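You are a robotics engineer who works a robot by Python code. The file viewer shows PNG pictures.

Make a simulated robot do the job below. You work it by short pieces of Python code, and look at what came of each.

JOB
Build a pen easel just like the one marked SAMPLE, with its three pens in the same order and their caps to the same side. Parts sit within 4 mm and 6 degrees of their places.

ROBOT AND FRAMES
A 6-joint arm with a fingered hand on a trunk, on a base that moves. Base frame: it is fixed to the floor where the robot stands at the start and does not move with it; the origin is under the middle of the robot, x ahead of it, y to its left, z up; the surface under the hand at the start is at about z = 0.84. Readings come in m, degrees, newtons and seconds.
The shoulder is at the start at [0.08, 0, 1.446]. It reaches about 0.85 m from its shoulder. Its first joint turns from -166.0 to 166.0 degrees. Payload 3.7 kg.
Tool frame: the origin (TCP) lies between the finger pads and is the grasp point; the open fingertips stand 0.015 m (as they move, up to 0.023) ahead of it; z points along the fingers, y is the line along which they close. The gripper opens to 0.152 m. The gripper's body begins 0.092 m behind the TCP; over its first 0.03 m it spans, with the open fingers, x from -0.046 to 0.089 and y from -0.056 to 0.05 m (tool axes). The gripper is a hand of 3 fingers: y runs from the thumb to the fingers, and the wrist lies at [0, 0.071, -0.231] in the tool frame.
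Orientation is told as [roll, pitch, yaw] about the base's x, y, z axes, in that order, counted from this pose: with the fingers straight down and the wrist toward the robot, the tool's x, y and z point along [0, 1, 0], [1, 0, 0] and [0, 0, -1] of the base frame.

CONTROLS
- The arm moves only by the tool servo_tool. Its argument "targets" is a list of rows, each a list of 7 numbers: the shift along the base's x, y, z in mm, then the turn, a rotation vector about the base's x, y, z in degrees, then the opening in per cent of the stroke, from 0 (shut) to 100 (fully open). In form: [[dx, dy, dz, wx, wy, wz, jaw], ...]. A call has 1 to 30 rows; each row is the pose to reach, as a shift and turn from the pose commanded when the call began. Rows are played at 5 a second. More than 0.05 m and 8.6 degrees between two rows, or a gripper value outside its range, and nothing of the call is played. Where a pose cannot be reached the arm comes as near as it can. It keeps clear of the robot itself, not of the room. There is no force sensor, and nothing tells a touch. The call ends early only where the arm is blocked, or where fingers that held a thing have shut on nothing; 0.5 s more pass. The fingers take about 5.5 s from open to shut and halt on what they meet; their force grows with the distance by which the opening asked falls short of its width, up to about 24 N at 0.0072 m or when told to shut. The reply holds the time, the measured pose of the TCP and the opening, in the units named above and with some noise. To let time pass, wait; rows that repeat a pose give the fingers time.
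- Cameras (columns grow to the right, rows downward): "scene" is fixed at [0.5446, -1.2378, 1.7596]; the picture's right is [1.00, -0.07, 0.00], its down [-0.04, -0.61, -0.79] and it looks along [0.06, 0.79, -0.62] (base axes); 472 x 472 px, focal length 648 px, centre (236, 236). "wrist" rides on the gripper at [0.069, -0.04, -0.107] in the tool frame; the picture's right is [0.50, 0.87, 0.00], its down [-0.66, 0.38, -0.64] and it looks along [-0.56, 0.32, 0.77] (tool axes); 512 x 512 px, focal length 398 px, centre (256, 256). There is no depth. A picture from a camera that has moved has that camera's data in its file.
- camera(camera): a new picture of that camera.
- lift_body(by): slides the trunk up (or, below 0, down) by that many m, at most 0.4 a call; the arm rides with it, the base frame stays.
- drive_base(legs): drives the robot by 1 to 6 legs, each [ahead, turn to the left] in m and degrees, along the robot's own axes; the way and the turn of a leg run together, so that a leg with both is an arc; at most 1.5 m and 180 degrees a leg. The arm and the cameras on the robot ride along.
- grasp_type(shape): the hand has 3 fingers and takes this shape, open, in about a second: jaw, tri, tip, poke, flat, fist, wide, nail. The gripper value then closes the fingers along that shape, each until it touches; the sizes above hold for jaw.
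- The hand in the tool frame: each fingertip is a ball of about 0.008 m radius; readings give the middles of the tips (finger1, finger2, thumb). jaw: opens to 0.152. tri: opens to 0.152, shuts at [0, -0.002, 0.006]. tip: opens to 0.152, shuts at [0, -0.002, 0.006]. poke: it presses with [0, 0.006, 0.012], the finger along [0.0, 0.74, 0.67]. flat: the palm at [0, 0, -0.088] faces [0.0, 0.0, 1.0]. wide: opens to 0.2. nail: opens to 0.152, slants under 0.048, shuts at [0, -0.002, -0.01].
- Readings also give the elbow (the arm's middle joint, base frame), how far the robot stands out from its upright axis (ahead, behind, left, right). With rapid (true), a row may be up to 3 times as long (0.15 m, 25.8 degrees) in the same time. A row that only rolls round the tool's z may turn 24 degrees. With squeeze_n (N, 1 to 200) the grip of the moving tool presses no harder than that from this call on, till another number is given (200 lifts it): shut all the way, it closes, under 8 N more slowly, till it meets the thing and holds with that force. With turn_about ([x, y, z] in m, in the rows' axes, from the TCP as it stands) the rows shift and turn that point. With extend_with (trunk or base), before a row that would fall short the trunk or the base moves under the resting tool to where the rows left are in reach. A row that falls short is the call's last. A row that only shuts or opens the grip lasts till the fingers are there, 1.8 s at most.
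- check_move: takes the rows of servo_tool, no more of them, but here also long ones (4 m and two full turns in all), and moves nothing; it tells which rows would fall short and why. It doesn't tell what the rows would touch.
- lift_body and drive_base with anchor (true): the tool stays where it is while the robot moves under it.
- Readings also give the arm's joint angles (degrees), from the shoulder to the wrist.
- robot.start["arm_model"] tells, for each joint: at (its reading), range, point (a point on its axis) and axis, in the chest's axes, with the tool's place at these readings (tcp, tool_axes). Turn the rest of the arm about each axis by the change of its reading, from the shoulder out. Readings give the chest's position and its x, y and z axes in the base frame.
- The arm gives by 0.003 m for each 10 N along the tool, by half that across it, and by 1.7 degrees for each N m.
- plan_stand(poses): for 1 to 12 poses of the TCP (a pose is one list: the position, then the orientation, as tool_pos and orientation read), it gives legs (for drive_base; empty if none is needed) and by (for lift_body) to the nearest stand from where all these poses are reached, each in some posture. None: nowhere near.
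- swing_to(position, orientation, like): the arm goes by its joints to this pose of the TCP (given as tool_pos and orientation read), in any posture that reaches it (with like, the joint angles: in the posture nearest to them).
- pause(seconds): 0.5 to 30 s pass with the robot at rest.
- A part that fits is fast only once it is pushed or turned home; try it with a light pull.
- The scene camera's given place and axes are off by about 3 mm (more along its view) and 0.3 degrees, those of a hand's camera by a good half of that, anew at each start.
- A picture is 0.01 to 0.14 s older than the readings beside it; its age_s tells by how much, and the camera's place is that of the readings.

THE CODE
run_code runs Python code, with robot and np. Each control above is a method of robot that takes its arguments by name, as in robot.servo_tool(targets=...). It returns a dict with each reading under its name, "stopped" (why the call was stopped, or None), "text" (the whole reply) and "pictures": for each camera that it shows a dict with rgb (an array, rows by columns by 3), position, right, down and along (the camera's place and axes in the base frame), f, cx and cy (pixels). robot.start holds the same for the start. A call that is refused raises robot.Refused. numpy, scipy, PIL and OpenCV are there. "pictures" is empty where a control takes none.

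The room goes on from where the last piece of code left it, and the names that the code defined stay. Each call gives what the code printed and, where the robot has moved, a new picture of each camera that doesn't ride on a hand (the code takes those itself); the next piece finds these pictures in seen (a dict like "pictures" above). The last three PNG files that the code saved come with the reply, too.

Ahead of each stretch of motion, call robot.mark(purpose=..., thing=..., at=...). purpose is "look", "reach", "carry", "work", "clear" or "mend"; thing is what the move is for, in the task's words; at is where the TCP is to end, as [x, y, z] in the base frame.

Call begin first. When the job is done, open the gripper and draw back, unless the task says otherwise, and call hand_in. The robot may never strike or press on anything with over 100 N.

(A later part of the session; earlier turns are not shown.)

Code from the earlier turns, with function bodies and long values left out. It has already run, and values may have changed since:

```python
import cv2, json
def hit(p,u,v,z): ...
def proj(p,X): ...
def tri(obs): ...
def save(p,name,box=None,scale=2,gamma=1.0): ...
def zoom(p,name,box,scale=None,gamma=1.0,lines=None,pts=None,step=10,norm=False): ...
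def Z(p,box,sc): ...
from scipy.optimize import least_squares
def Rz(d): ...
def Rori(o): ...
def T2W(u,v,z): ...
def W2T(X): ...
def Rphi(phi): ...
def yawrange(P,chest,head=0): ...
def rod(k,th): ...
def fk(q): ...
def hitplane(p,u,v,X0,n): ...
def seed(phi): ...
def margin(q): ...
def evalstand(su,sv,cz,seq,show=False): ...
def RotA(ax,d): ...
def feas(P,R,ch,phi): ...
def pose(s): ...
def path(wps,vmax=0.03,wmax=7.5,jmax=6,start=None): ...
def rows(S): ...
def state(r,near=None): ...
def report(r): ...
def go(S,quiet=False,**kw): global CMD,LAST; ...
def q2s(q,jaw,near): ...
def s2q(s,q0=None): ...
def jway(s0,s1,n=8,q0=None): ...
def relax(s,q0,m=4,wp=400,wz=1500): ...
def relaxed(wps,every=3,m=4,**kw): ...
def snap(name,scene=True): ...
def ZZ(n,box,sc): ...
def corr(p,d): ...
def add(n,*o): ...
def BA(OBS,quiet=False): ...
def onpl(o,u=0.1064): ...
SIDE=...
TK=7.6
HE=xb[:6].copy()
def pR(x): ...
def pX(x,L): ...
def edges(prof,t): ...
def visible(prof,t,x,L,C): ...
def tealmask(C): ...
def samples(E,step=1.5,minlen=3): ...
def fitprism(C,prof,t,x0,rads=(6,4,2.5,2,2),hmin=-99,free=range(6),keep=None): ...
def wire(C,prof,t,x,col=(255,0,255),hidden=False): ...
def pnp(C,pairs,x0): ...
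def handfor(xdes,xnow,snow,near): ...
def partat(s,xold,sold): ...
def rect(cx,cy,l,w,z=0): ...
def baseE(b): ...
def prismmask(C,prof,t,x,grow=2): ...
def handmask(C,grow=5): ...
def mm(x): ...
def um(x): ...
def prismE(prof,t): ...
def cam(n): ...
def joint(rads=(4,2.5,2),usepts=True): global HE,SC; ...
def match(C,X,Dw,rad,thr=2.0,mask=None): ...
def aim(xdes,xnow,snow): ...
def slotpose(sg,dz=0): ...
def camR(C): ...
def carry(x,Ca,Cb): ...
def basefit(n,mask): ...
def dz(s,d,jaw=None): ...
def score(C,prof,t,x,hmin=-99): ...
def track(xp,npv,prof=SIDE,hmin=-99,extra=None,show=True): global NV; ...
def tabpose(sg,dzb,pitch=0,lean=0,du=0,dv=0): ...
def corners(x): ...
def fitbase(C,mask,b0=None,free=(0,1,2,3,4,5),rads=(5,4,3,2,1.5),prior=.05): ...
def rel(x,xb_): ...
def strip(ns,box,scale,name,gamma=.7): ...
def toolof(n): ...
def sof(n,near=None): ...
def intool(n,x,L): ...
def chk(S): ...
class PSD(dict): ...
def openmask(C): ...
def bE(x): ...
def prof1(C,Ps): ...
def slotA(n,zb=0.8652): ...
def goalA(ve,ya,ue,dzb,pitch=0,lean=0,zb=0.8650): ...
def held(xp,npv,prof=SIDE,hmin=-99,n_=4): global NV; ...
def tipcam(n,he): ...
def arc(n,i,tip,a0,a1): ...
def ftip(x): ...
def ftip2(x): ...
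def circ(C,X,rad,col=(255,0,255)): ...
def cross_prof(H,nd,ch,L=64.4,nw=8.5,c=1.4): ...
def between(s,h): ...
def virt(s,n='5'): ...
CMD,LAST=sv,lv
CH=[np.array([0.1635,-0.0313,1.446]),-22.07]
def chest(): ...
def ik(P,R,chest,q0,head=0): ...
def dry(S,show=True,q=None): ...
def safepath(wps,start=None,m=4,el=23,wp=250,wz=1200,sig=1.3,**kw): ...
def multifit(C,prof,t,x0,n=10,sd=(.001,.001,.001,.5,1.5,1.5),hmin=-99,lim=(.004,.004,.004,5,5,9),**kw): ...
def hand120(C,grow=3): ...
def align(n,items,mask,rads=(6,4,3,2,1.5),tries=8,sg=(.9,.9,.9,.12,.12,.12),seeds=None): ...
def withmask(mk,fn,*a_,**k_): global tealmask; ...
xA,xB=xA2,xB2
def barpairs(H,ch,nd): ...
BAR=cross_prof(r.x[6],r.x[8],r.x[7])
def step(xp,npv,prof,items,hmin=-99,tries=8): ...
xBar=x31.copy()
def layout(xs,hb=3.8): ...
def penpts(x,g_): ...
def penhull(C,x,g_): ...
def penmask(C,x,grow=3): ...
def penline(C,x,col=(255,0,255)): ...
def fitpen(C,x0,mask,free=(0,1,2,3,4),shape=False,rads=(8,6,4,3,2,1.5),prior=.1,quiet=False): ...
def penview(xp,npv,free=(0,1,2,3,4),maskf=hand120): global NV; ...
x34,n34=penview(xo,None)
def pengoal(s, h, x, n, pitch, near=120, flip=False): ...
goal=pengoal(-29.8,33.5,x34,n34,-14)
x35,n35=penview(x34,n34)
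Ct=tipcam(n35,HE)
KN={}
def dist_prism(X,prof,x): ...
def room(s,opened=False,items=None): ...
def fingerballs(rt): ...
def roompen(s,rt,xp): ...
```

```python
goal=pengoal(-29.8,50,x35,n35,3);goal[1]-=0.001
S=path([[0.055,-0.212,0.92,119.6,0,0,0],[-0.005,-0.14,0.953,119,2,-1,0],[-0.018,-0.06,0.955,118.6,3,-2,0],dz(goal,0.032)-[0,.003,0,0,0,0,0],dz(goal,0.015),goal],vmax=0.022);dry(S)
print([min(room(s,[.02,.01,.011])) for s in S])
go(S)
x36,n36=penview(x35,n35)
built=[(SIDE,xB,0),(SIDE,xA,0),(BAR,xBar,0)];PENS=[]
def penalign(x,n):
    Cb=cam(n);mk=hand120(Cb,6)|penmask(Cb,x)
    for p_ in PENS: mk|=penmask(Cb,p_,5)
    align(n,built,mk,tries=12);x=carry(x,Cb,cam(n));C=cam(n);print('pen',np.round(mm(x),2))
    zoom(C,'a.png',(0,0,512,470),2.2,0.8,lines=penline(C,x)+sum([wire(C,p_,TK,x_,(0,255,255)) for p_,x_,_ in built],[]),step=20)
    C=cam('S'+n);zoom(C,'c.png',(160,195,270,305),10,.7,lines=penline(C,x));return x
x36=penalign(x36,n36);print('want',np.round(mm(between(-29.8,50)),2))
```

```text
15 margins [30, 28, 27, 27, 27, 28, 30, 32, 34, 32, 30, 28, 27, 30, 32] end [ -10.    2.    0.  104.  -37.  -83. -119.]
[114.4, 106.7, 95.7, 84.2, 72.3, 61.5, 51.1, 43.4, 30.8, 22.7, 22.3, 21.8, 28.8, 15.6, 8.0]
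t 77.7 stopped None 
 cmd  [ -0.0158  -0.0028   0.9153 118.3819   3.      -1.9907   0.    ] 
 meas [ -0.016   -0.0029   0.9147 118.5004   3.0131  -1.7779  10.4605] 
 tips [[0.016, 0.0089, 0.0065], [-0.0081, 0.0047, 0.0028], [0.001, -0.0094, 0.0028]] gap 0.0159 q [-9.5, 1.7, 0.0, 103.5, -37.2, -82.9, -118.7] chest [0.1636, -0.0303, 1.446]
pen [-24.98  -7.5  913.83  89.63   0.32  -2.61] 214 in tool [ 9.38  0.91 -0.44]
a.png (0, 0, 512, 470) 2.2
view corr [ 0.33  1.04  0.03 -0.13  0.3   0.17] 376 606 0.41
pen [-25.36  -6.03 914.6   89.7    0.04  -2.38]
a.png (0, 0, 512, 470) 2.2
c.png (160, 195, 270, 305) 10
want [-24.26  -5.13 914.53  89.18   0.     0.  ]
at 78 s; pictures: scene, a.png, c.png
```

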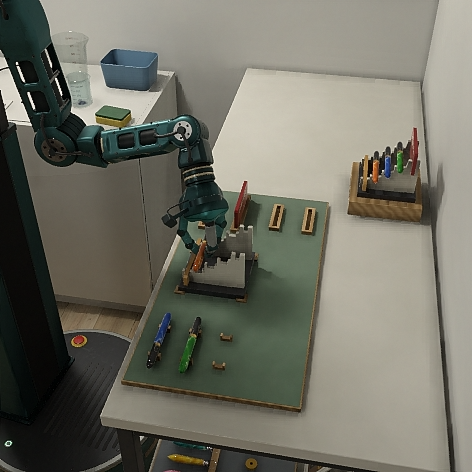

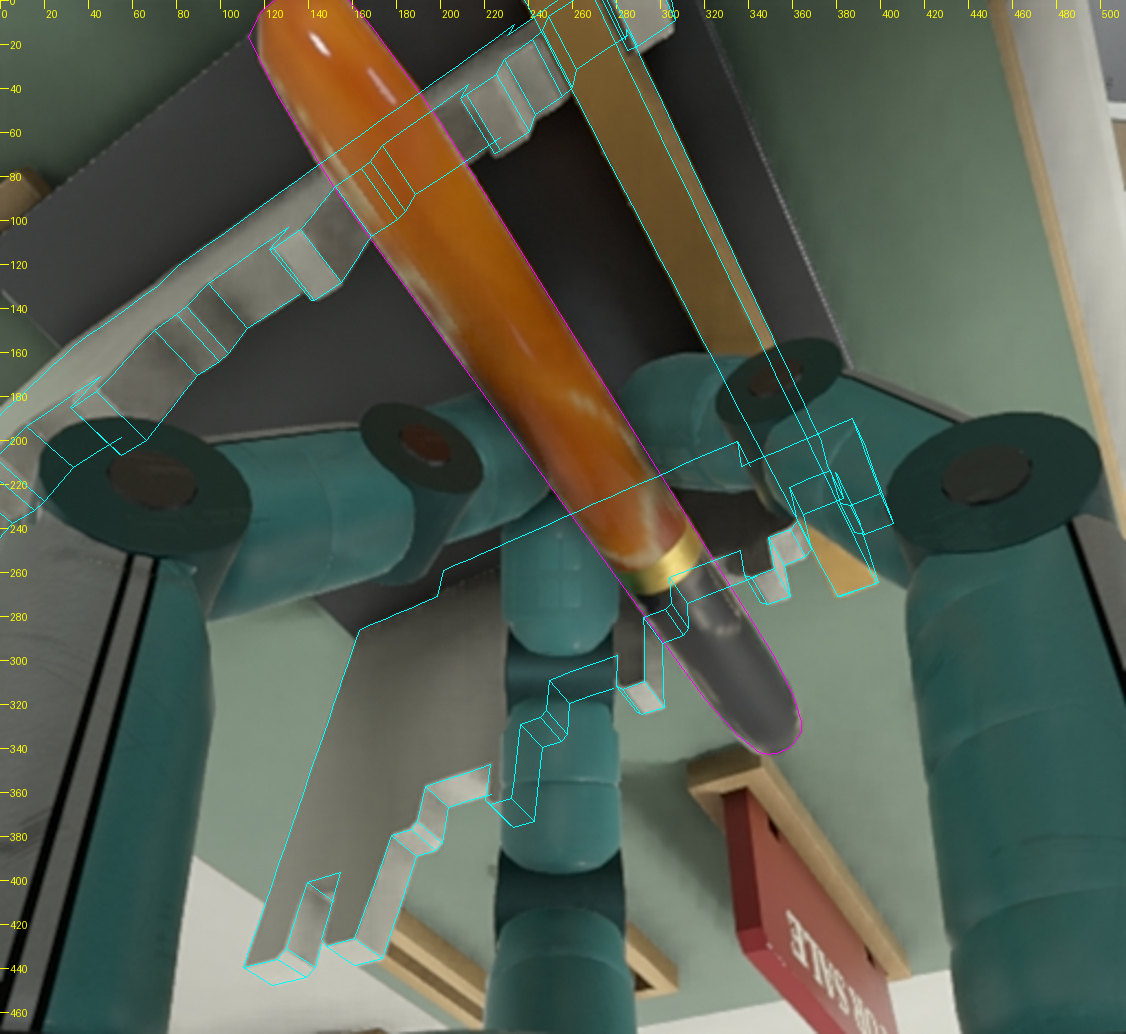

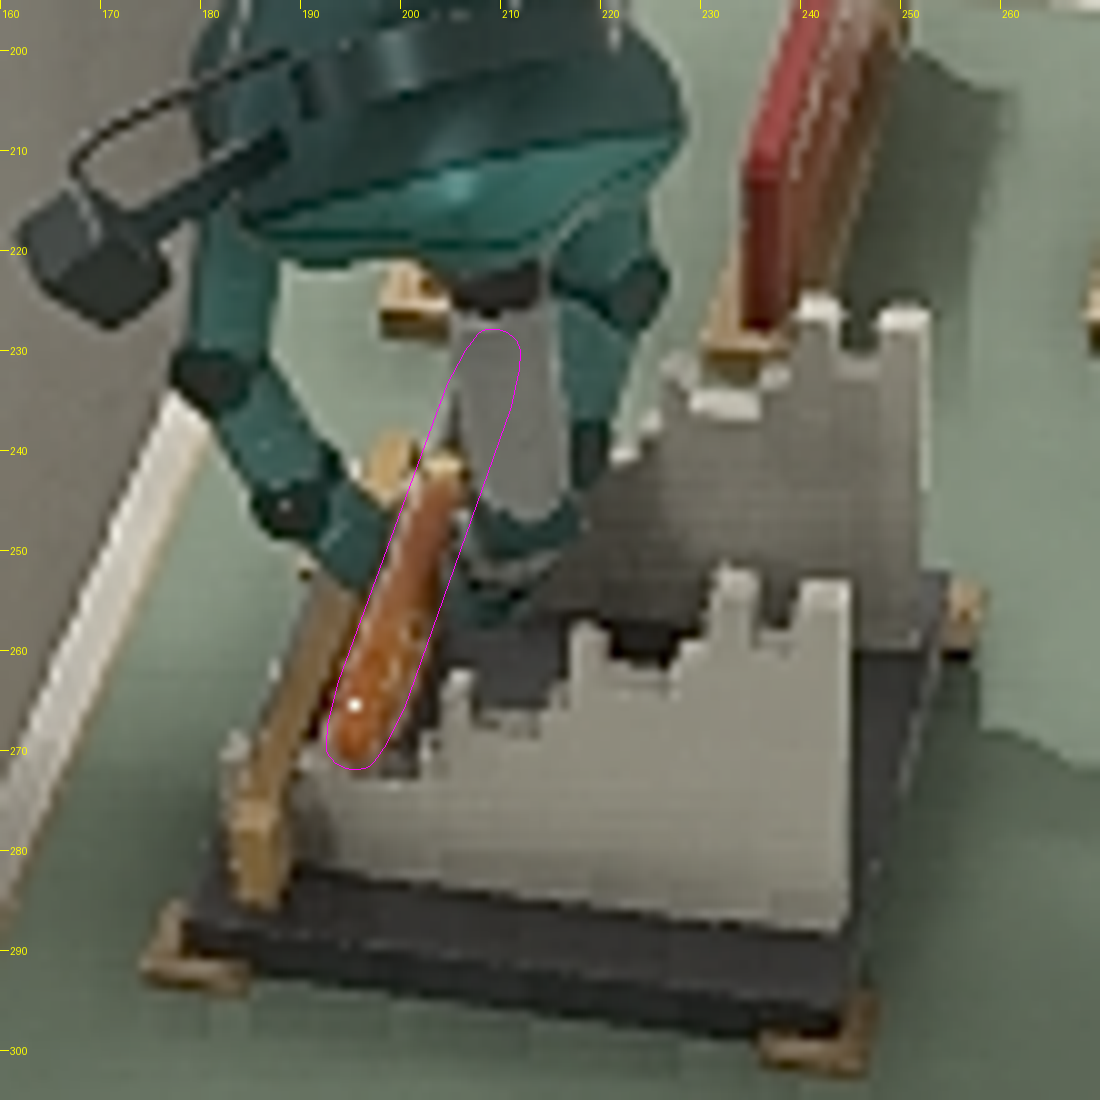

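```python
t_=dz(CMD,-0.0098);t_[3]-=0.4;t_[0]+=0.0003
sn=sof(n36);off=sn-CMD;off[6]=0
def mv(s,du=0,dv=0,dz_=0,jaw=None):
    s=dz(s,dz_,jaw);s[0]+=du;s[1]+=dv;return s
Op=[mv(t_,-0.0008,0,0.0005,14),mv(t_,-0.0015,0,0.0018,17),mv(t_,-0.0018,0,0.003,19),mv(t_,-0.0018,0,0.005,19)]
print([(room(s+off,r_),room(s+off,r_,[(BAR,xBar)])) for s,r_ in zip([t_]+Op,([.02,.01,.011],[.02,.018,.018],.021,.0224,.0224))])
go([dz(t_,0.005),dz(t_,0.0015),t_],quiet=True)
up=mv(t_,-0.006,-0.002,0.05,22);up[4:6]=0
robot.mark(purpose='clear',thing='orange pen',at=[float(x) for x in T2W(*up[:3])])
go(Op+[mv(t_,-0.002,0,0.011,19),mv(t_,-0.003,0,0.022,19),dz((up+t_)/2,0.012,22),up])
xO,n37=penview(between(-29.8,33.5),None,free=(0,1,3),maskf=openmask)
def penalign(x,n,maskf=lambda C:hand120(C,6)):
    Cb=cam(n);mk=maskf(Cb)|penmask(Cb,x)
    for p_ in PENS: mk|=penmask(Cb,p_,5)
    align(n,built,mk,tries=12);x=carry(x,Cb,cam(n));C=cam(n);print('pen',np.round(mm(x),2))
    zoom(C,'a.png',(0,0,512,470),2.2,0.8,lines=penline(C,x)+sum([wire(C,p_,TK,x_,(0,255,255)) for p_,x_,_ in built],[]),step=20)
    C=cam('S'+n);zoom(C,'c.png',(160,195,270,305),10,.7,lines=penline(C,x));return x
xO=penalign(xO,n37,openmask);C=cam(n37);fitpen(C,xO,openmask(C));xO=fitpen(C,np.r_[xO[:2],between(-29.8,33.5)[2:]],openmask(C),free=(0,1,3))[0];print('want',np.round(mm(between(-29.8,33.5)),2))
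```

```text
[([5.2, 2.9], [-0.3]), ([3.8, 1.5], [-0.6]), ([4.0, 1.7], [-0.8]), ([4.1, 1.6], [-0.6]), ([5.0, 2.4], [1.3])]
t 81.0 stopped None 
 cmd  [ -0.0215  -0.0048   0.9555 117.9819   0.       0.      22.    ] 
 meas [ -0.022   -0.0037   0.9551 118.5     -0.0402  -0.1356  21.3816] 
 tips [[0.0221, 0.0123, 0.0059], [-0.0209, 0.012, 0.0053], [0.0004, -0.0249, 0.0057]] gap 0.0325 q [-7.9, 4.2, 0.0, 110.5, -34.6, -92.5, -126.7] chest [0.1634, -0.0301, 1.446]
pen [-23.08  -6.92 898.03  89.59   0.     0.  ] 211 in tool [ 2.41 -2.05 57.13]
a.png (0, 0, 512, 470) 2.2
view corr [-1.04 -1.59 -0.56 -0.49  0.53  0.1 ] 405 681 0.45
pen [-23.75  -6.73 898.08  89.85  -0.66   0.15]
a.png (0, 0, 512, 470) 2.2
c.png (160, 195, 270, 305) 10
pen [-24.1   -7.82 899.47  89.77  -0.62   0.15]  235 213 0.16
pen [-23.73  -6.26 898.03  89.66   0.     0.  ]  237 209 0.23
want [-24.28  -5.04 898.03  89.2    0.     0.  ]
at 81 s; pictures: scene, a.png, c.png
```

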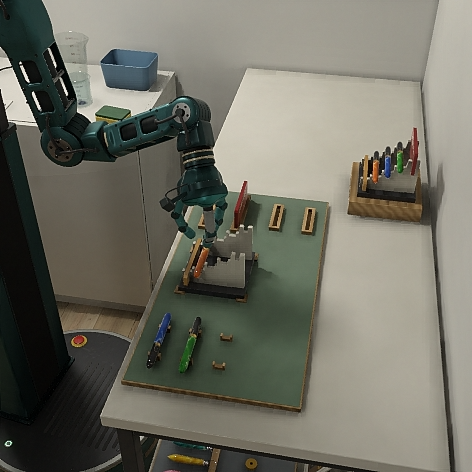

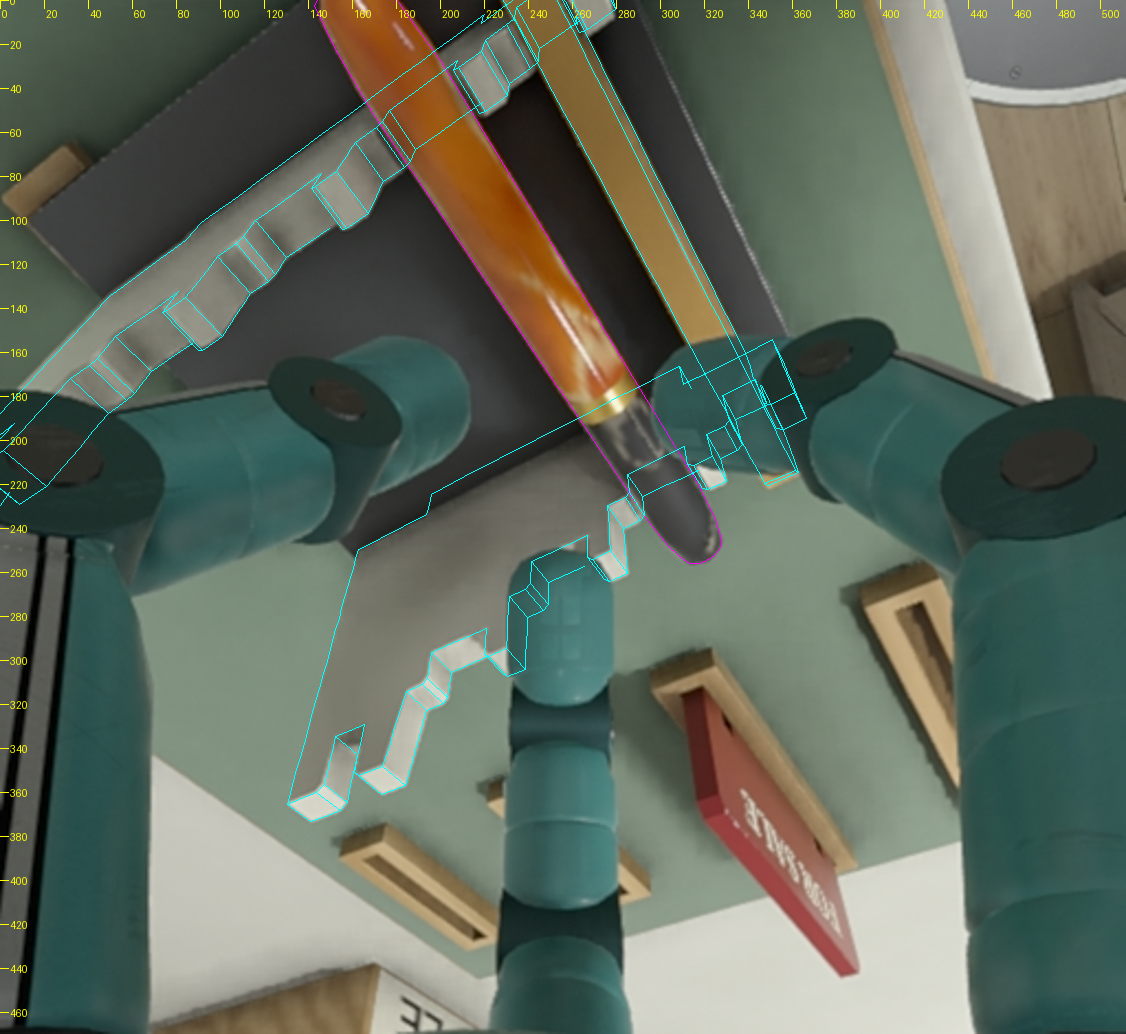

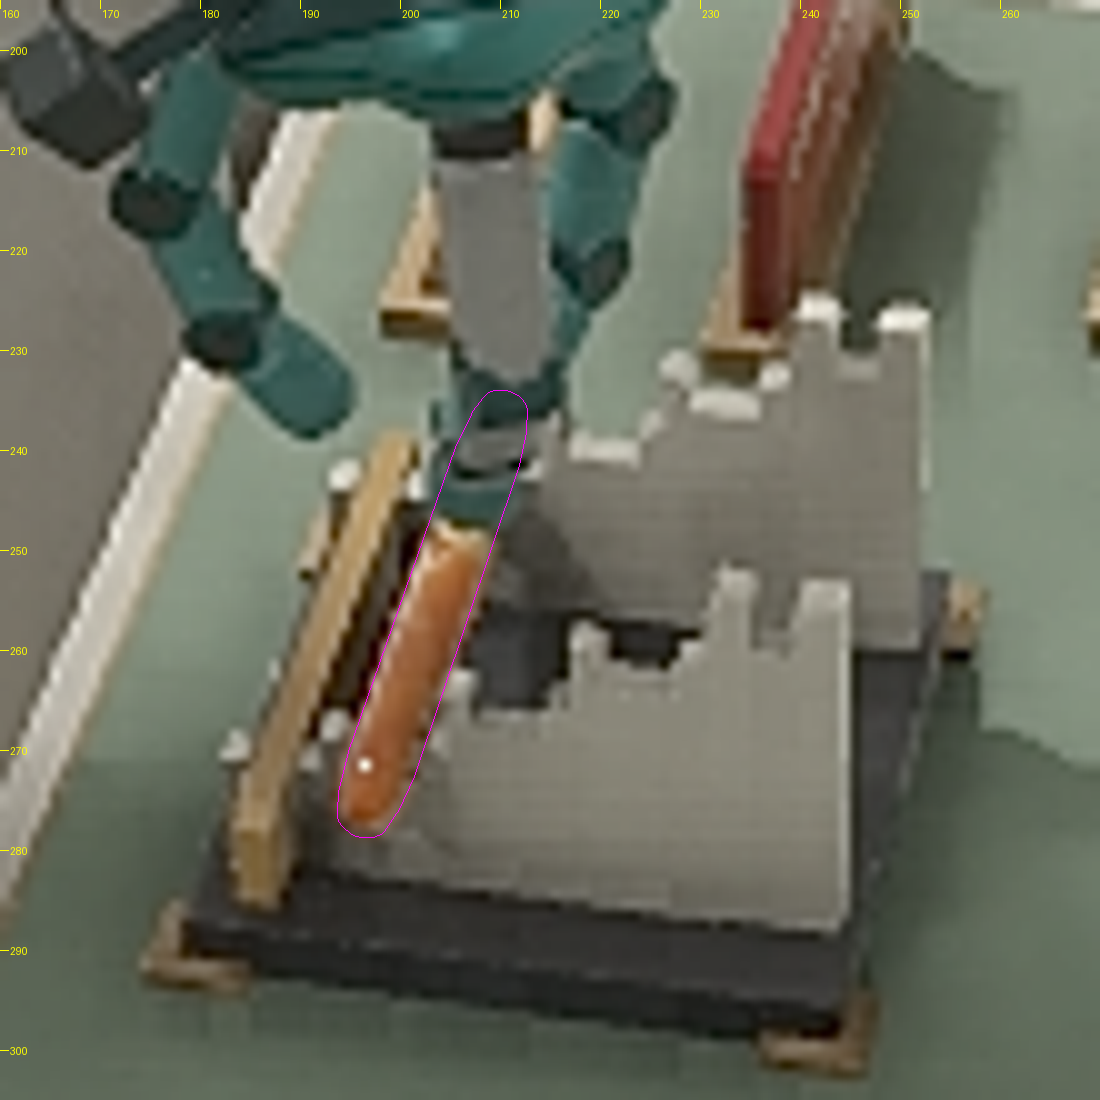

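```python
PENS=[xO]
for pt in(-12,-8,-4,0,4,8):
    s=np.array([-0.066,-0.221,0.8725,-60.4,pt,0,27]);q,er=ik(*pose(s),CH[0],np.array([20,50,0,30,20,-110,10.]),CH[1]);print(pt,np.round(q),round(er,1))
for pt in(0,5,10):
    s=np.array([-0.066,-0.221,0.8725,-60.4,pt,0,27]);q,er=ik(*pose(s),CH[0]+[0,0,.03],np.array([20,50,0,30,20,-110,10.]),CH[1]);print('up',pt,np.round(q),round(er,1))
```

```text
-12 [  34.   50.    0.   12.    6. -106.   22.] 11.2
-8 [  35.   49.    0.   14.    8. -106.   20.] 2.6
-4 [  36.   41.    0.   32.    9. -114.   18.] 0.0
0 [  38.   38.    0.   38.   11. -115.   16.] 3.7
4 [  39.   35.    0.   43.   12. -115.   14.] 7.4
8 [  40.   32.    0.   49.   14. -115.   12.] 9.4
up 0 [  38.   43.    0.   20.   10. -102.   14.] 0.1
up 5 [  39.   35.    0.   38.   12. -108.   12.] 0.0
up 10 [  41.   31.    0.   46.   14. -110.    9.] 0.0
at 81 s; pictures: none, as the robot has not moved
```

```python
CH[0]=CH[0]+[0,0,0.028];st=dz(CMD,0.028)
gB=np.array([-0.0603-0.0057,-0.2208,0.8728,-60.4,2.5,0,27])
Sr=safepath([[-0.024,-0.11,0.975,80,0,0,25],[-0.035,-0.195,0.94,20,0,0,27],[-0.055,-0.222,0.915,-35,1.5,0,27],dz(gB,0.028),gB],start=st,wmax=7.5,vmax=0.02,wp=600)
print(Sr);dry(Sr,q=np.array(LAST['joint angles']));print([min(room(s,.028)) for s in Sr[:12]])
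```

```text
max step [0.0197 7.9372]
[[ -0.0216  -0.0156   0.9832 114.7151   0.      -0.      22.3185]
 [ -0.0218  -0.0353   0.9824 108.6047   0.       0.      22.8969]
 [ -0.0222  -0.0549   0.9811 102.1678  -0.       0.      23.4711]
 [ -0.0227  -0.0745   0.9794  95.2216  -0.       0.      24.0356]
 [ -0.0233  -0.0932   0.9774  87.8399   0.      -0.      24.5561]
 [ -0.024   -0.1091   0.9751  80.4524   0.      -0.      24.9778]
 [ -0.0247  -0.1231   0.9724  73.0649   0.       0.0001  25.3378]
 [ -0.0257  -0.1363   0.9687  65.6775   0.0015   0.0025  25.6909]
 [ -0.0268  -0.1486   0.9642  58.2972   0.0495   0.0247  26.0251]
 [ -0.0274  -0.1597   0.959   51.0165   0.6848  -0.0094  26.3286]
 [ -0.028   -0.1708   0.9535  43.9494   2.638   -0.5472  26.5897]
 [ -0.029   -0.1814   0.9481  36.8784   4.9294  -1.4571  26.7966]
 [ -0.0302  -0.1909   0.9428  29.7782   7.6832  -2.6985  26.9371]
 [ -0.0315  -0.1989   0.938   22.581   10.5121  -4.1736  26.9984]
 [ -0.0331  -0.2057   0.9337  15.2723  13.1457  -5.7817  27.    ]
 [ -0.0351  -0.2114   0.9298   7.8667  15.4212  -7.4282  27.    ]
 [ -0.0373  -0.2163   0.9263   0.3882  17.2595  -9.0394  27.    ]
 [ -0.0397  -0.2205   0.9228  -7.1424  18.6385 -10.5689  27.    ]
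 [ -0.0422  -0.2239   0.9194 -14.712   19.5565 -11.9841  27.    ]
 [ -0.0447  -0.2262   0.916  -22.3123  20.0141 -13.2547  27.    ]
 [ -0.0473  -0.2275   0.9126 -29.9343  20.0132 -14.3472  27.    ]
 [ -0.0498  -0.2279   0.9093 -37.5425  19.527  -15.176   27.    ]
 [ -0.0521  -0.2279   0.9049 -44.9342  18.3286 -15.3632  27.    ]
 [ -0.0535  -0.2285   0.8969 -51.4321  15.8061 -13.9207  27.    ]
 [ -0.0547  -0.2293   0.8851 -56.1005  11.5932 -10.0562  27.    ]
 [ -0.0581  -0.2274   0.8769 -58.7661   6.9372  -5.1039  27.    ]
 [ -0.066   -0.2208   0.8728 -60.4      2.5      0.      27.    ]]
27 margins [22, 20, 19, 17, 15, 13, 11, 9, 7, 5, 5, 4, 4, 4, 4, 4, 4, 4, 4, 4, 4, 4, 4, 4, 4, 5, 7] end [  38.   37.    0.   33.   11. -108.   13.]
[41.7, 42.8, 37.2, 34.1, 39.0, 49.9, 62.6, 71.7, 76.6, 81.4, 85.7, 89.6]
at 81 s; pictures: none, as the robot has not moved
```

```python
for z in(0.8728,0.885,0.897,0.905):
    out=[]
    for pt in(-9,-6,-3,0,3):
        s=np.array([-0.066,-0.221,z,-60.4,pt,0,27]);q,er=ik(*pose(s),CH[0],np.array([20,50,0,30,20,-110,10.]),CH[1]);out.append((pt,round(q[3]),round(q[5]),round(er)))
    print(z,out)
gB=np.array([-0.0603-0.0057,-0.2208,0.8728,-60.4,1.5,0,27])
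ab=dz(gB,0.027);ab[4]=-5.5
Sr=safepath([[-0.02,-0.11,0.975,85,0,0,25],[0.012,-0.20,0.95,30,0,0,27],[-0.01,-0.235,0.92,-25,0,0,27],[-0.05,-0.228,0.907,-55,-3,0,27],ab,gB],start=st,wmax=7.5,vmax=0.024,wp=200,m=3,el=22)
print(Sr);dry(Sr,q=np.array(LAST['joint angles']));print([min(room(s,.028)) for s in Sr[:12]])
xb0=np.array([-0.0603,-0.2208,0.8663,89.6,0,0]);xg0=np.array([-0.0005,-0.2208,0.8663,89.6,0,0])
print([(roompen(s,.028,xb0),roompen(s,.028,xg0)) for s in Sr[-10:]])
```

```text
0.8728 [(-9, 11, -101, 16), (-6, 19, -104, 10), (-3, 9, -98, 4), (0, 24, -104, 0), (3, 34, -108, 0)]
0.885 [(-9, 19, -107, 11), (-6, 17, -105, 5), (-3, 22, -106, 0), (0, 34, -111, 0), (3, 41, -113, 0)]
0.897 [(-9, 17, -108, 6), (-6, 16, -106, 0), (-3, 33, -114, 0), (0, 39, -115, 1), (3, 43, -115, 4)]
0.905 [(-9, 14, -107, 3), (-6, 28, -113, 0), (-3, 34, -115, 3), (0, 37, -115, 7), (3, 40, -115, 10)]
max step [0.0233 7.3801]
[[ -0.0215  -0.0176   0.9829 114.5638   0.      -0.      22.3789]
 [ -0.0214  -0.0409   0.9815 108.173   -0.      -0.      23.0674]
 [ -0.0211  -0.0641   0.9798 101.3806  -0.       0.      23.7478]
 [ -0.0207  -0.0866   0.9778  94.1167  -0.      -0.      24.3851]
 [ -0.0201  -0.1058   0.9756  86.825    0.      -0.      24.8963]
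 [ -0.0188  -0.1219   0.9731  79.5332   0.      -0.      25.2943]
 [ -0.015   -0.1369   0.9703  72.2415   0.      -0.      25.6785]
 [ -0.0097  -0.1509   0.9672  64.9497   0.      -0.      26.0399]
 [ -0.0036  -0.1637   0.9638  57.6579  -0.      -0.      26.364 ]
 [  0.0025  -0.1753   0.9602  50.3662  -0.       0.      26.6363]
 [  0.0076  -0.1855   0.9566  43.0744   0.      -0.      26.8423]
 [  0.0111  -0.1942   0.9529  35.7826  -0.       0.      26.9676]
 [  0.012   -0.2014   0.9492  28.4909   0.0001   0.0001  27.    ]
 [  0.0113  -0.2081   0.9454  21.2011   0.0036   0.0015  27.    ]
 [  0.0098  -0.2146   0.9412  13.9384   0.0537   0.0107  27.    ]
 [  0.0073  -0.2202   0.9365   6.7572   0.3793  -0.0267  27.    ]
 [  0.0019  -0.2236   0.9325  -0.5307   0.9276  -0.2816  27.    ]
 [ -0.004   -0.2263   0.9287  -7.9027   1.2661  -0.5823  27.    ]
 [ -0.0099  -0.228    0.9249 -15.2359   1.5185  -0.8651  27.    ]
 [ -0.0156  -0.2289   0.9213 -22.5491   1.5602  -1.0711  27.    ]
 [ -0.0216  -0.2292   0.9181 -29.8532   1.2791  -1.1668  27.    ]
 [ -0.0285  -0.2291   0.915  -37.1208   0.5908  -1.1319  27.    ]
 [ -0.0369  -0.2284   0.9115 -44.2157  -0.4901  -0.9551  27.    ]
 [ -0.0464  -0.227    0.9062 -50.6864  -1.6528  -0.6403  27.    ]
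 [ -0.0572  -0.2244   0.9003 -56.841   -3.0579  -0.1777  27.    ]
 [ -0.0655  -0.221    0.8852 -60.2034  -2.3607  -0.0058  27.    ]
 [ -0.066   -0.2208   0.8728 -60.4      1.5      0.      27.    ]]
27 margins [22, 21, 20, 18, 16, 15, 13, 11, 9, 8, 7, 6, 5, 5, 6, 8, 8, 8, 8, 8, 7, 7, 6, 6, 5, 7, 8] end [  38.   39.    0.   30.   11. -107.   14.]
[41.2, 43.0, 34.3, 34.9, 45.2, 58.7, 72.0, 78.0, 83.3, 86.4, 89.5, 90.3]
[(47.1, 41.8), (41.3, 37.6), (36.1, 34.3), (31.7, 30.6), (27.6, 27.2), (23.5, 24.4), (18.8, 22.2), (14.7, 23.7), (8.0, 21.4), (3.9, 16.6)]
at 81 s; pictures: none, as the robot has not moved
```

```python
robot.mark(purpose='reach',thing='blue pen',at=[float(x) for x in T2W(*gB[:3])])
z0=LAST['chest position'][2];r=robot.lift_body(by=0.028);LAST=r;CMD=dz(CMD,0.028);report(r);print(r['trunk travel left (down, up)'])
Sr[-1,4]=0.5
tx=robot.check_move(targets=rows(Sr))['text'];print(tx)
if 'every row' in tx and abs(state(r)[2]-CMD[2])<0.002:
    go(Sr)
    xb1,n38=penview(xb0,None,free=(0,1,3),maskf=openmask);C=cam(n38);xf=fitpen(C,xb1,openmask(C))[0];print(intool(n38,xf,[0,0,0]))
```

```text
t 82.0 stopped None 
 cmd  [ -0.0215  -0.0048   0.9835 117.9819   0.       0.      22.    ] 
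 meas [ -0.0238  -0.0037   0.983  118.5     -0.0402  -0.1356  21.3816] 
 tips [[0.0221, 0.0123, 0.0059], [-0.0209, 0.012, 0.0053], [0.0004, -0.0249, 0.0057]] gap 0.0325 q [-7.9, 4.2, 0.0, 110.5, -34.6, -92.5, -126.7] chest [0.1629, -0.0319, 1.4742]
[-0.835, 0.005]
every row is in reach
fingertips at the last pose, as now bent (base frame): [[0.485, -0.41, 0.867], [0.443, -0.422, 0.867], [0.454, -0.381, 0.867]]
t 87.8 stopped None 
 cmd  [ -0.066   -0.2208   0.8728 -60.4      0.5      0.      27.    ] 
 meas [ -0.0664  -0.2191   0.8741 -60.1996   0.3597  -0.0245  26.3816] 
 tips [[0.0248, 0.0134, 0.0059], [-0.0248, 0.0137, 0.0065], [-0.0006, -0.029, 0.0055]] gap 0.0401 q [37.5, 40.0, 0.0, 27.8, 10.3, -106.3, 14.5] chest [0.1625, -0.0319, 1.4741]
pen [ -60.31 -217.05  866.3    89.69    0.      0.  ] 266 in tool [7.13 1.96 6.78]
a.png (0, 0, 512, 470) 2.2
pen [ -60.36 -217.07  866.06   89.64   -0.29    0.  ]  306 269 0.19
[7.07 1.96 7.01]
at 88 s; pictures: scene, a.png
```

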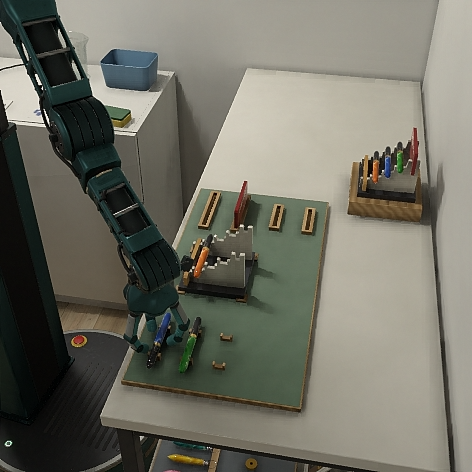

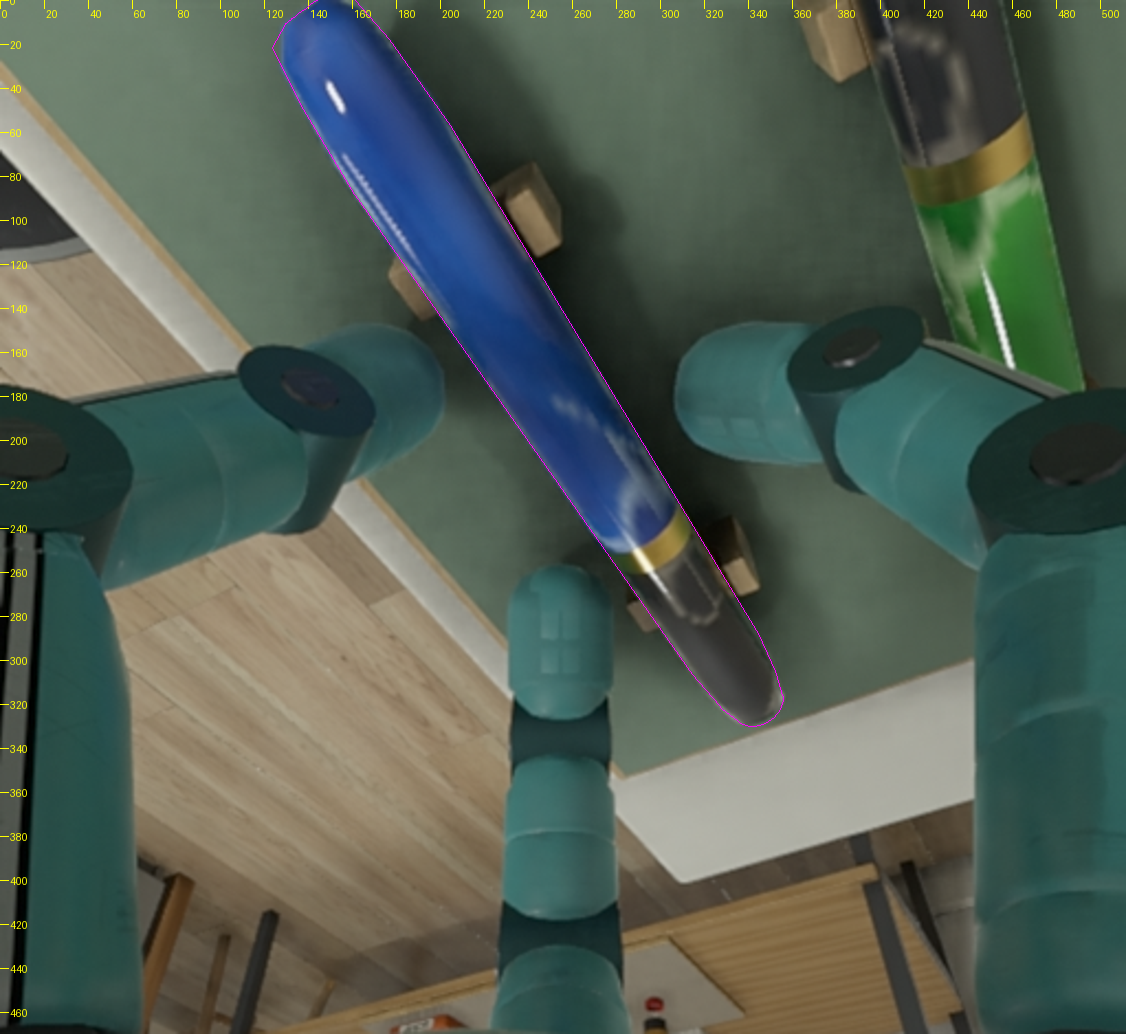

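```python
t_=mv(CMD,0.0003,0.0015,-0.0004,23)
go([t_,dz(t_,0,0)],squeeze_n=8)
x39,n39=penview(xb1,None)
```

```text
t 90.1 stopped None 
 cmd  [ -0.0657  -0.2193   0.8724 -60.4      0.5      0.       0.    ] 
 meas [ -0.0675  -0.2183   0.8722 -60.1998   0.2233   0.0126   9.1447] 
 tips [[0.0187, 0.0099, 0.0062], [-0.0072, 0.0041, 0.0059], [0.0003, -0.0111, 0.0038]] gap 0.0139 q [37.4, 39.8, 0.0, 27.8, 10.3, -106.2, 14.7] chest [0.1616, -0.0315, 1.475]
pen [ -59.8  -215.66  868.11   89.71   -0.27    0.  ] 208 in tool [9.5  1.08 4.46]
a.png (0, 0, 512, 470) 2.2
at 90 s; pictures: scene, a.png
```

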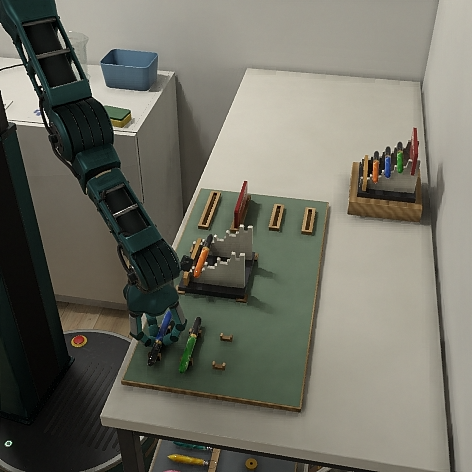

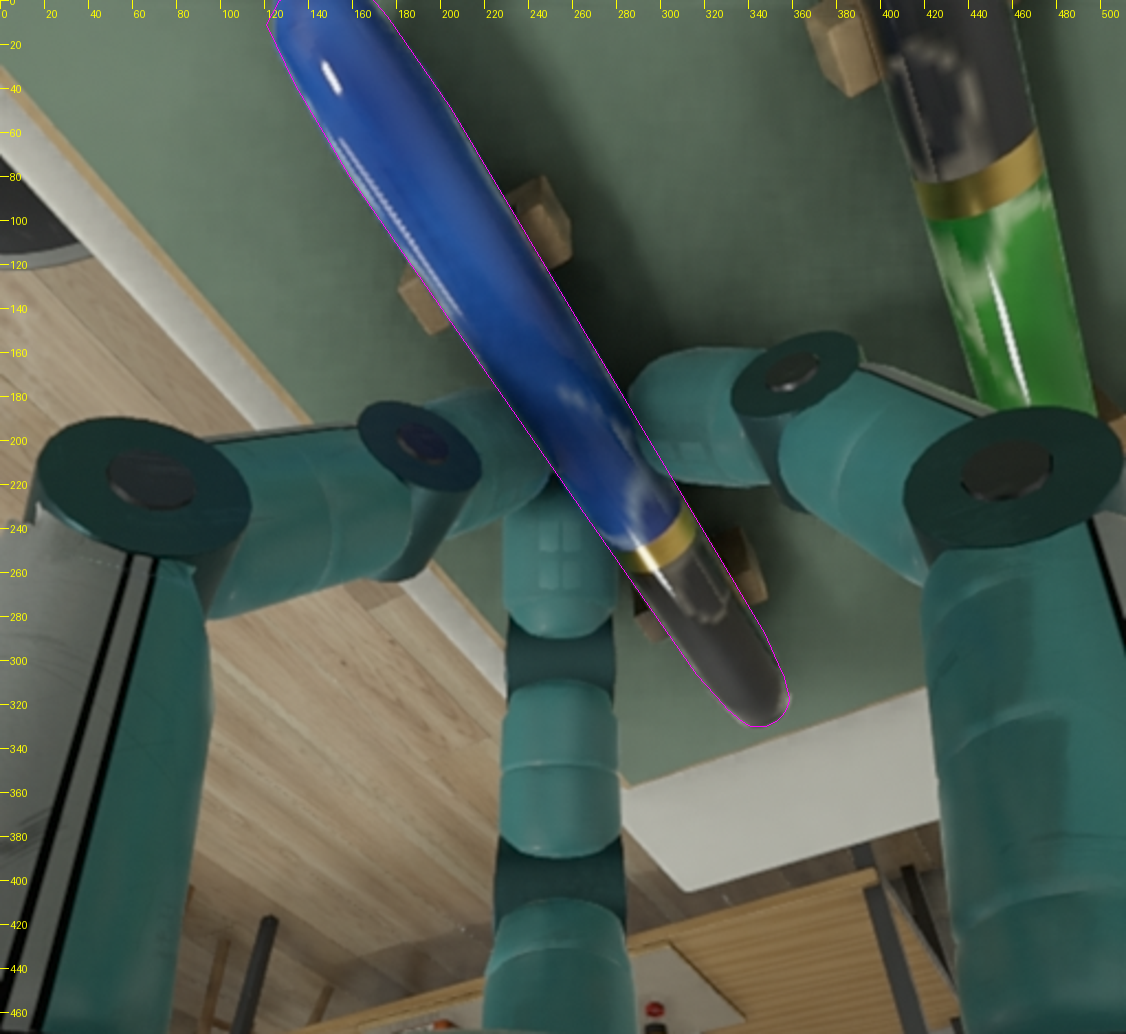

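```python
goal=pengoal(-3.55,64,x39,n39,4,flip=True);print(goal)
ab=dz(CMD,0.027);ab[4]=-5.0
S=safepath([ab,[-0.05,-0.228,0.908,-55,-3,0,0],[-0.01,-0.235,0.921,-25,0,0,0],[0.016,-0.205,0.95,30,0,0,0],[0.014,-0.14,0.976,90,1,0,0],[0.009,-0.06,0.975,117,3.5,0,0],dz(goal,0.034)-[0,.003,0,0,0,0,0],dz(goal,0.016),goal],wmax=7.5,vmax=0.02,wp=200,m=3,el=22)
S=np.vstack([mv(CMD,0,0,0.003),S]);print(S[:8]);m=dry(S)
def penroom(s,x,n):
    X=pX(partat(s,x,sof(n)),np.c_[np.linspace(-64,64,40),np.zeros(40),np.zeros(40)]);return round(float(min(dist_prism(X,SIDE,xB).min(),dist_prism(X,SIDE,xA).min())-7.1))
print([min(room(s,[.021,.01,.011])) for s in S[-16:]]);print([penroom(s,x39,n39) for s in S[-16:]])
tx=robot.check_move(targets=rows(S[::-1][::2][::-1]))['text'];print(tx)
if m>=1 and 'every row' in tx:
    robot.mark(purpose='carry',thing='blue pen',at=[float(x) for x in T2W(goal[0],goal[1],goal[2]-0.012)])
    go(S);x40,n40=penview(x39,n39);x40=penalign(x40,n40);print('want',np.round(mm(between(-3.55,64)),2))
```

```text
[  0.0105  -0.0016   0.9336 119.2696   4.       0.2432   0.    ]
max step [0.0197 7.4929]
[[ -0.0657  -0.2193   0.8754 -60.4      0.5      0.       0.    ]
 [ -0.0639  -0.2203   0.8853 -59.744   -2.0916   0.0037   0.    ]
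 [ -0.0575  -0.2233   0.8968 -56.9616  -2.5895  -0.1649   0.    ]
 [ -0.0492  -0.2262   0.9054 -52.5478  -2.153   -0.4937   0.    ]
 [ -0.0397  -0.2283   0.9112 -46.3945  -0.9806  -0.8278   0.    ]
 [ -0.0309  -0.2292   0.9151 -39.3501   0.2041  -1.0483   0.    ]
 [ -0.0235  -0.2295   0.9182 -32.0187   1.0417  -1.1335   0.    ]
 [ -0.0169  -0.2292   0.9214 -24.6205   1.4762  -1.0922   0.    ]]
33 margins [8, 7, 6, 5, 5, 6, 7, 7, 8, 9, 9, 9, 8, 7, 7, 7, 9, 10, 12, 14, 17, 19, 22, 25, 27, 30, 32, 32, 31, 30, 31, 34, 36] end [  -8.    5.    0.   98.  -35.  -79. -118.]
[97.8, 98.5, 96.8, 93.3, 87.7, 80.1, 66.7, 52.0, 37.7, 27.5, 24.3, 23.7, 26.3, 29.7, 17.4, 11.3]
[100, 87, 74, 61, 48, 35, 24, 21, 29, 32, 33, 32, 30, 22, 8, 6]
every row is in reach
fingertips at the last pose, as now bent (base frame): [[0.57, -0.207, 0.926], [0.596, -0.206, 0.928], [0.593, -0.222, 0.93]]
t 97.8 stopped None 
 cmd  [  0.0105  -0.0016   0.9336 119.2696   4.       0.2432   0.    ] 
 meas [  0.0095  -0.0015   0.9329 119.5698   4.0452   0.5687   8.4211] 
 tips [[0.0198, 0.0107, 0.0055], [-0.0072, 0.0041, 0.0059], [0.0003, -0.0111, 0.0038]] gap 0.0128 q [-8.0, 4.9, 0.0, 98.1, -34.4, -79.1, -118.5] chest [0.1629, -0.032, 1.4734]
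pen [  0.3   -4.44 929.46 -90.89   1.05   4.3 ] 204 in tool [9.87 1.8  4.17]
a.png (0, 0, 512, 470) 2.2
view corr [-0.82 -0.82  1.8  -0.16  0.35  0.31] 339 601 0.57
pen [  0.78  -3.67 927.84 -90.88   1.42   3.97]
a.png (0, 0, 512, 470) 2.2
c.png (160, 195, 270, 305) 10
want [  2.01  -5.23 928.49  89.16   0.     0.  ]
at 98 s; pictures: scene, a.png, c.png
```

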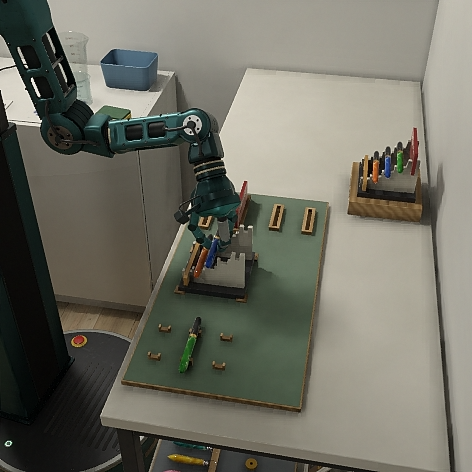

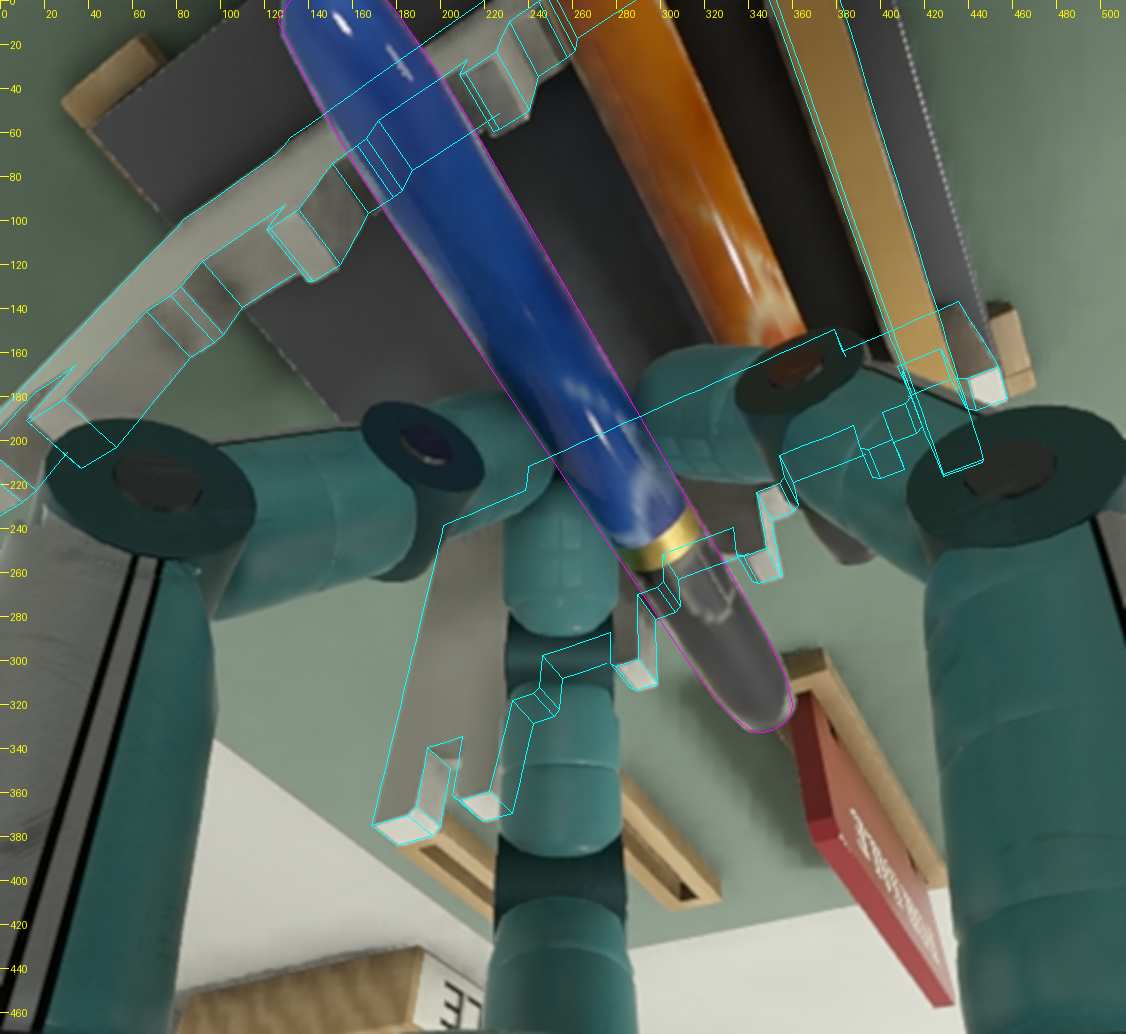

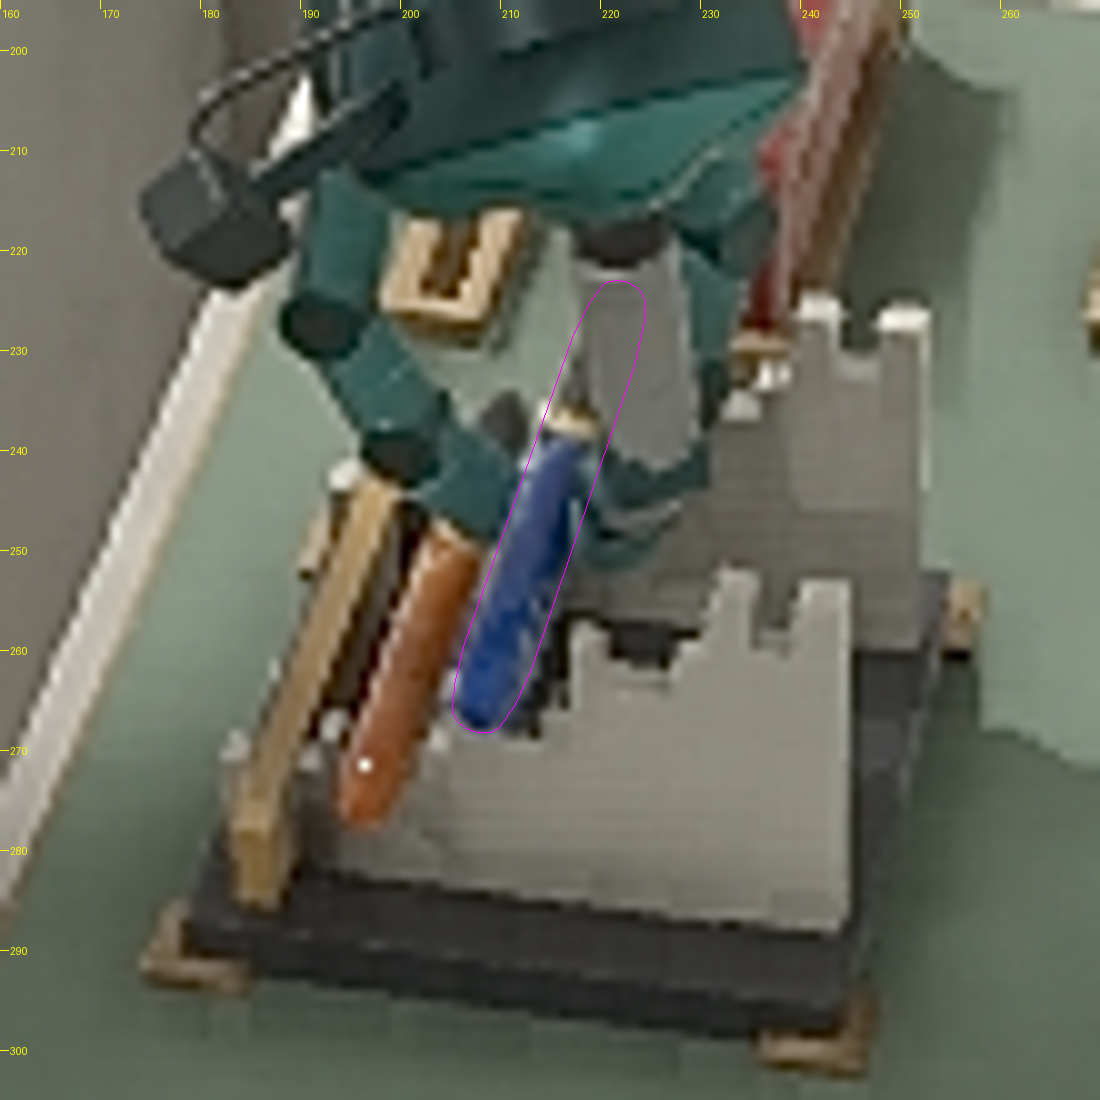

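```python
t_=mv(CMD,0.001,-0.0012,-0.0118)
off=sof(n40)-CMD;off[6]=0
Op=[mv(t_,-0.0015,0,0,13),mv(t_,-0.003,0,0.0003,16.5),mv(t_,-0.0035,0,0.001,19),mv(t_,-0.0035,0,0.003,19)]
rm=[(room(s+off,r_),roompen(s+off,r_,xO)) for s,r_ in zip([t_]+Op,([.0225,.009,.011],[.0225,.016,.016],.021,.0224,.0224))];print(rm)
if min(min(a_) for a_,b_ in rm)>0 and min(b_ for a_,b_ in rm)>0:
    go([dz(t_,0.007),dz(t_,0.0025),t_],quiet=True)
    up=mv(t_,-0.008,-0.002,0.052,24);up[4:6]=0
    robot.mark(purpose='clear',thing='blue pen',at=[float(x) for x in T2W(*up[:3])])
    go(Op+[mv(t_,-0.0035,0,0.010,19),mv(t_,-0.004,0,0.021,19),dz((up+t_)/2,0.012,22),up])
    xBl,n41=penview(between(-3.55,49.5),None,free=(0,1,3),maskf=openmask)
    xBl=penalign(xBl,n41,openmask);C=cam(n41);fitpen(C,xBl,openmask(C));xBl=fitpen(C,np.r_[xBl[:2],between(-3.55,49.5)[2:]],openmask(C),free=(0,1,3))[0];print('want',np.round(mm(between(-3.55,49.5)),2))
```

```text
[([4.2, 5.4], 4.3), ([4.0, 3.4], 3.4), ([4.4, 0.7], 3.7), ([4.6, 0.1], 3.2), ([5.2, 0.9], 5.0)]
t 101.4 stopped None 
 cmd  [  0.0035  -0.0048   0.9738 119.2696   0.       0.      24.    ] 
 meas [  0.0018  -0.0045   0.9743 119.7002   0.211    0.2355  24.3421] 
 tips [[0.0233, 0.0131, 0.0059], [-0.0227, 0.0125, 0.0064], [0.0, -0.0267, 0.0065]] gap 0.037 q [-7.7, 7.5, 0.0, 104.4, -33.8, -89.4, -126.0] chest [0.1628, -0.032, 1.4734]
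pen [  1.2   -4.31 914.    89.37   0.     0.  ] 181 in tool [ 1.91  0.61 61.19]
a.png (0, 0, 512, 470) 2.2
view corr [-1.82 -0.04  2.18 -0.14  0.62  0.16] 382 655 0.45
pen [  1.91  -2.66 912.53  89.65  -0.41   0.42]
a.png (0, 0, 512, 470) 2.2
c.png (160, 195, 270, 305) 10
pen [  1.2   -4.09 915.58  89.39   0.7    0.42]  232 197 0.21
pen [  1.58  -3.5  914.    89.56   0.     0.  ]  231 191 0.36
want [  1.99  -5.16 914.    89.18   0.     0.  ]
at 101 s; pictures: scene, a.png, c.png
```

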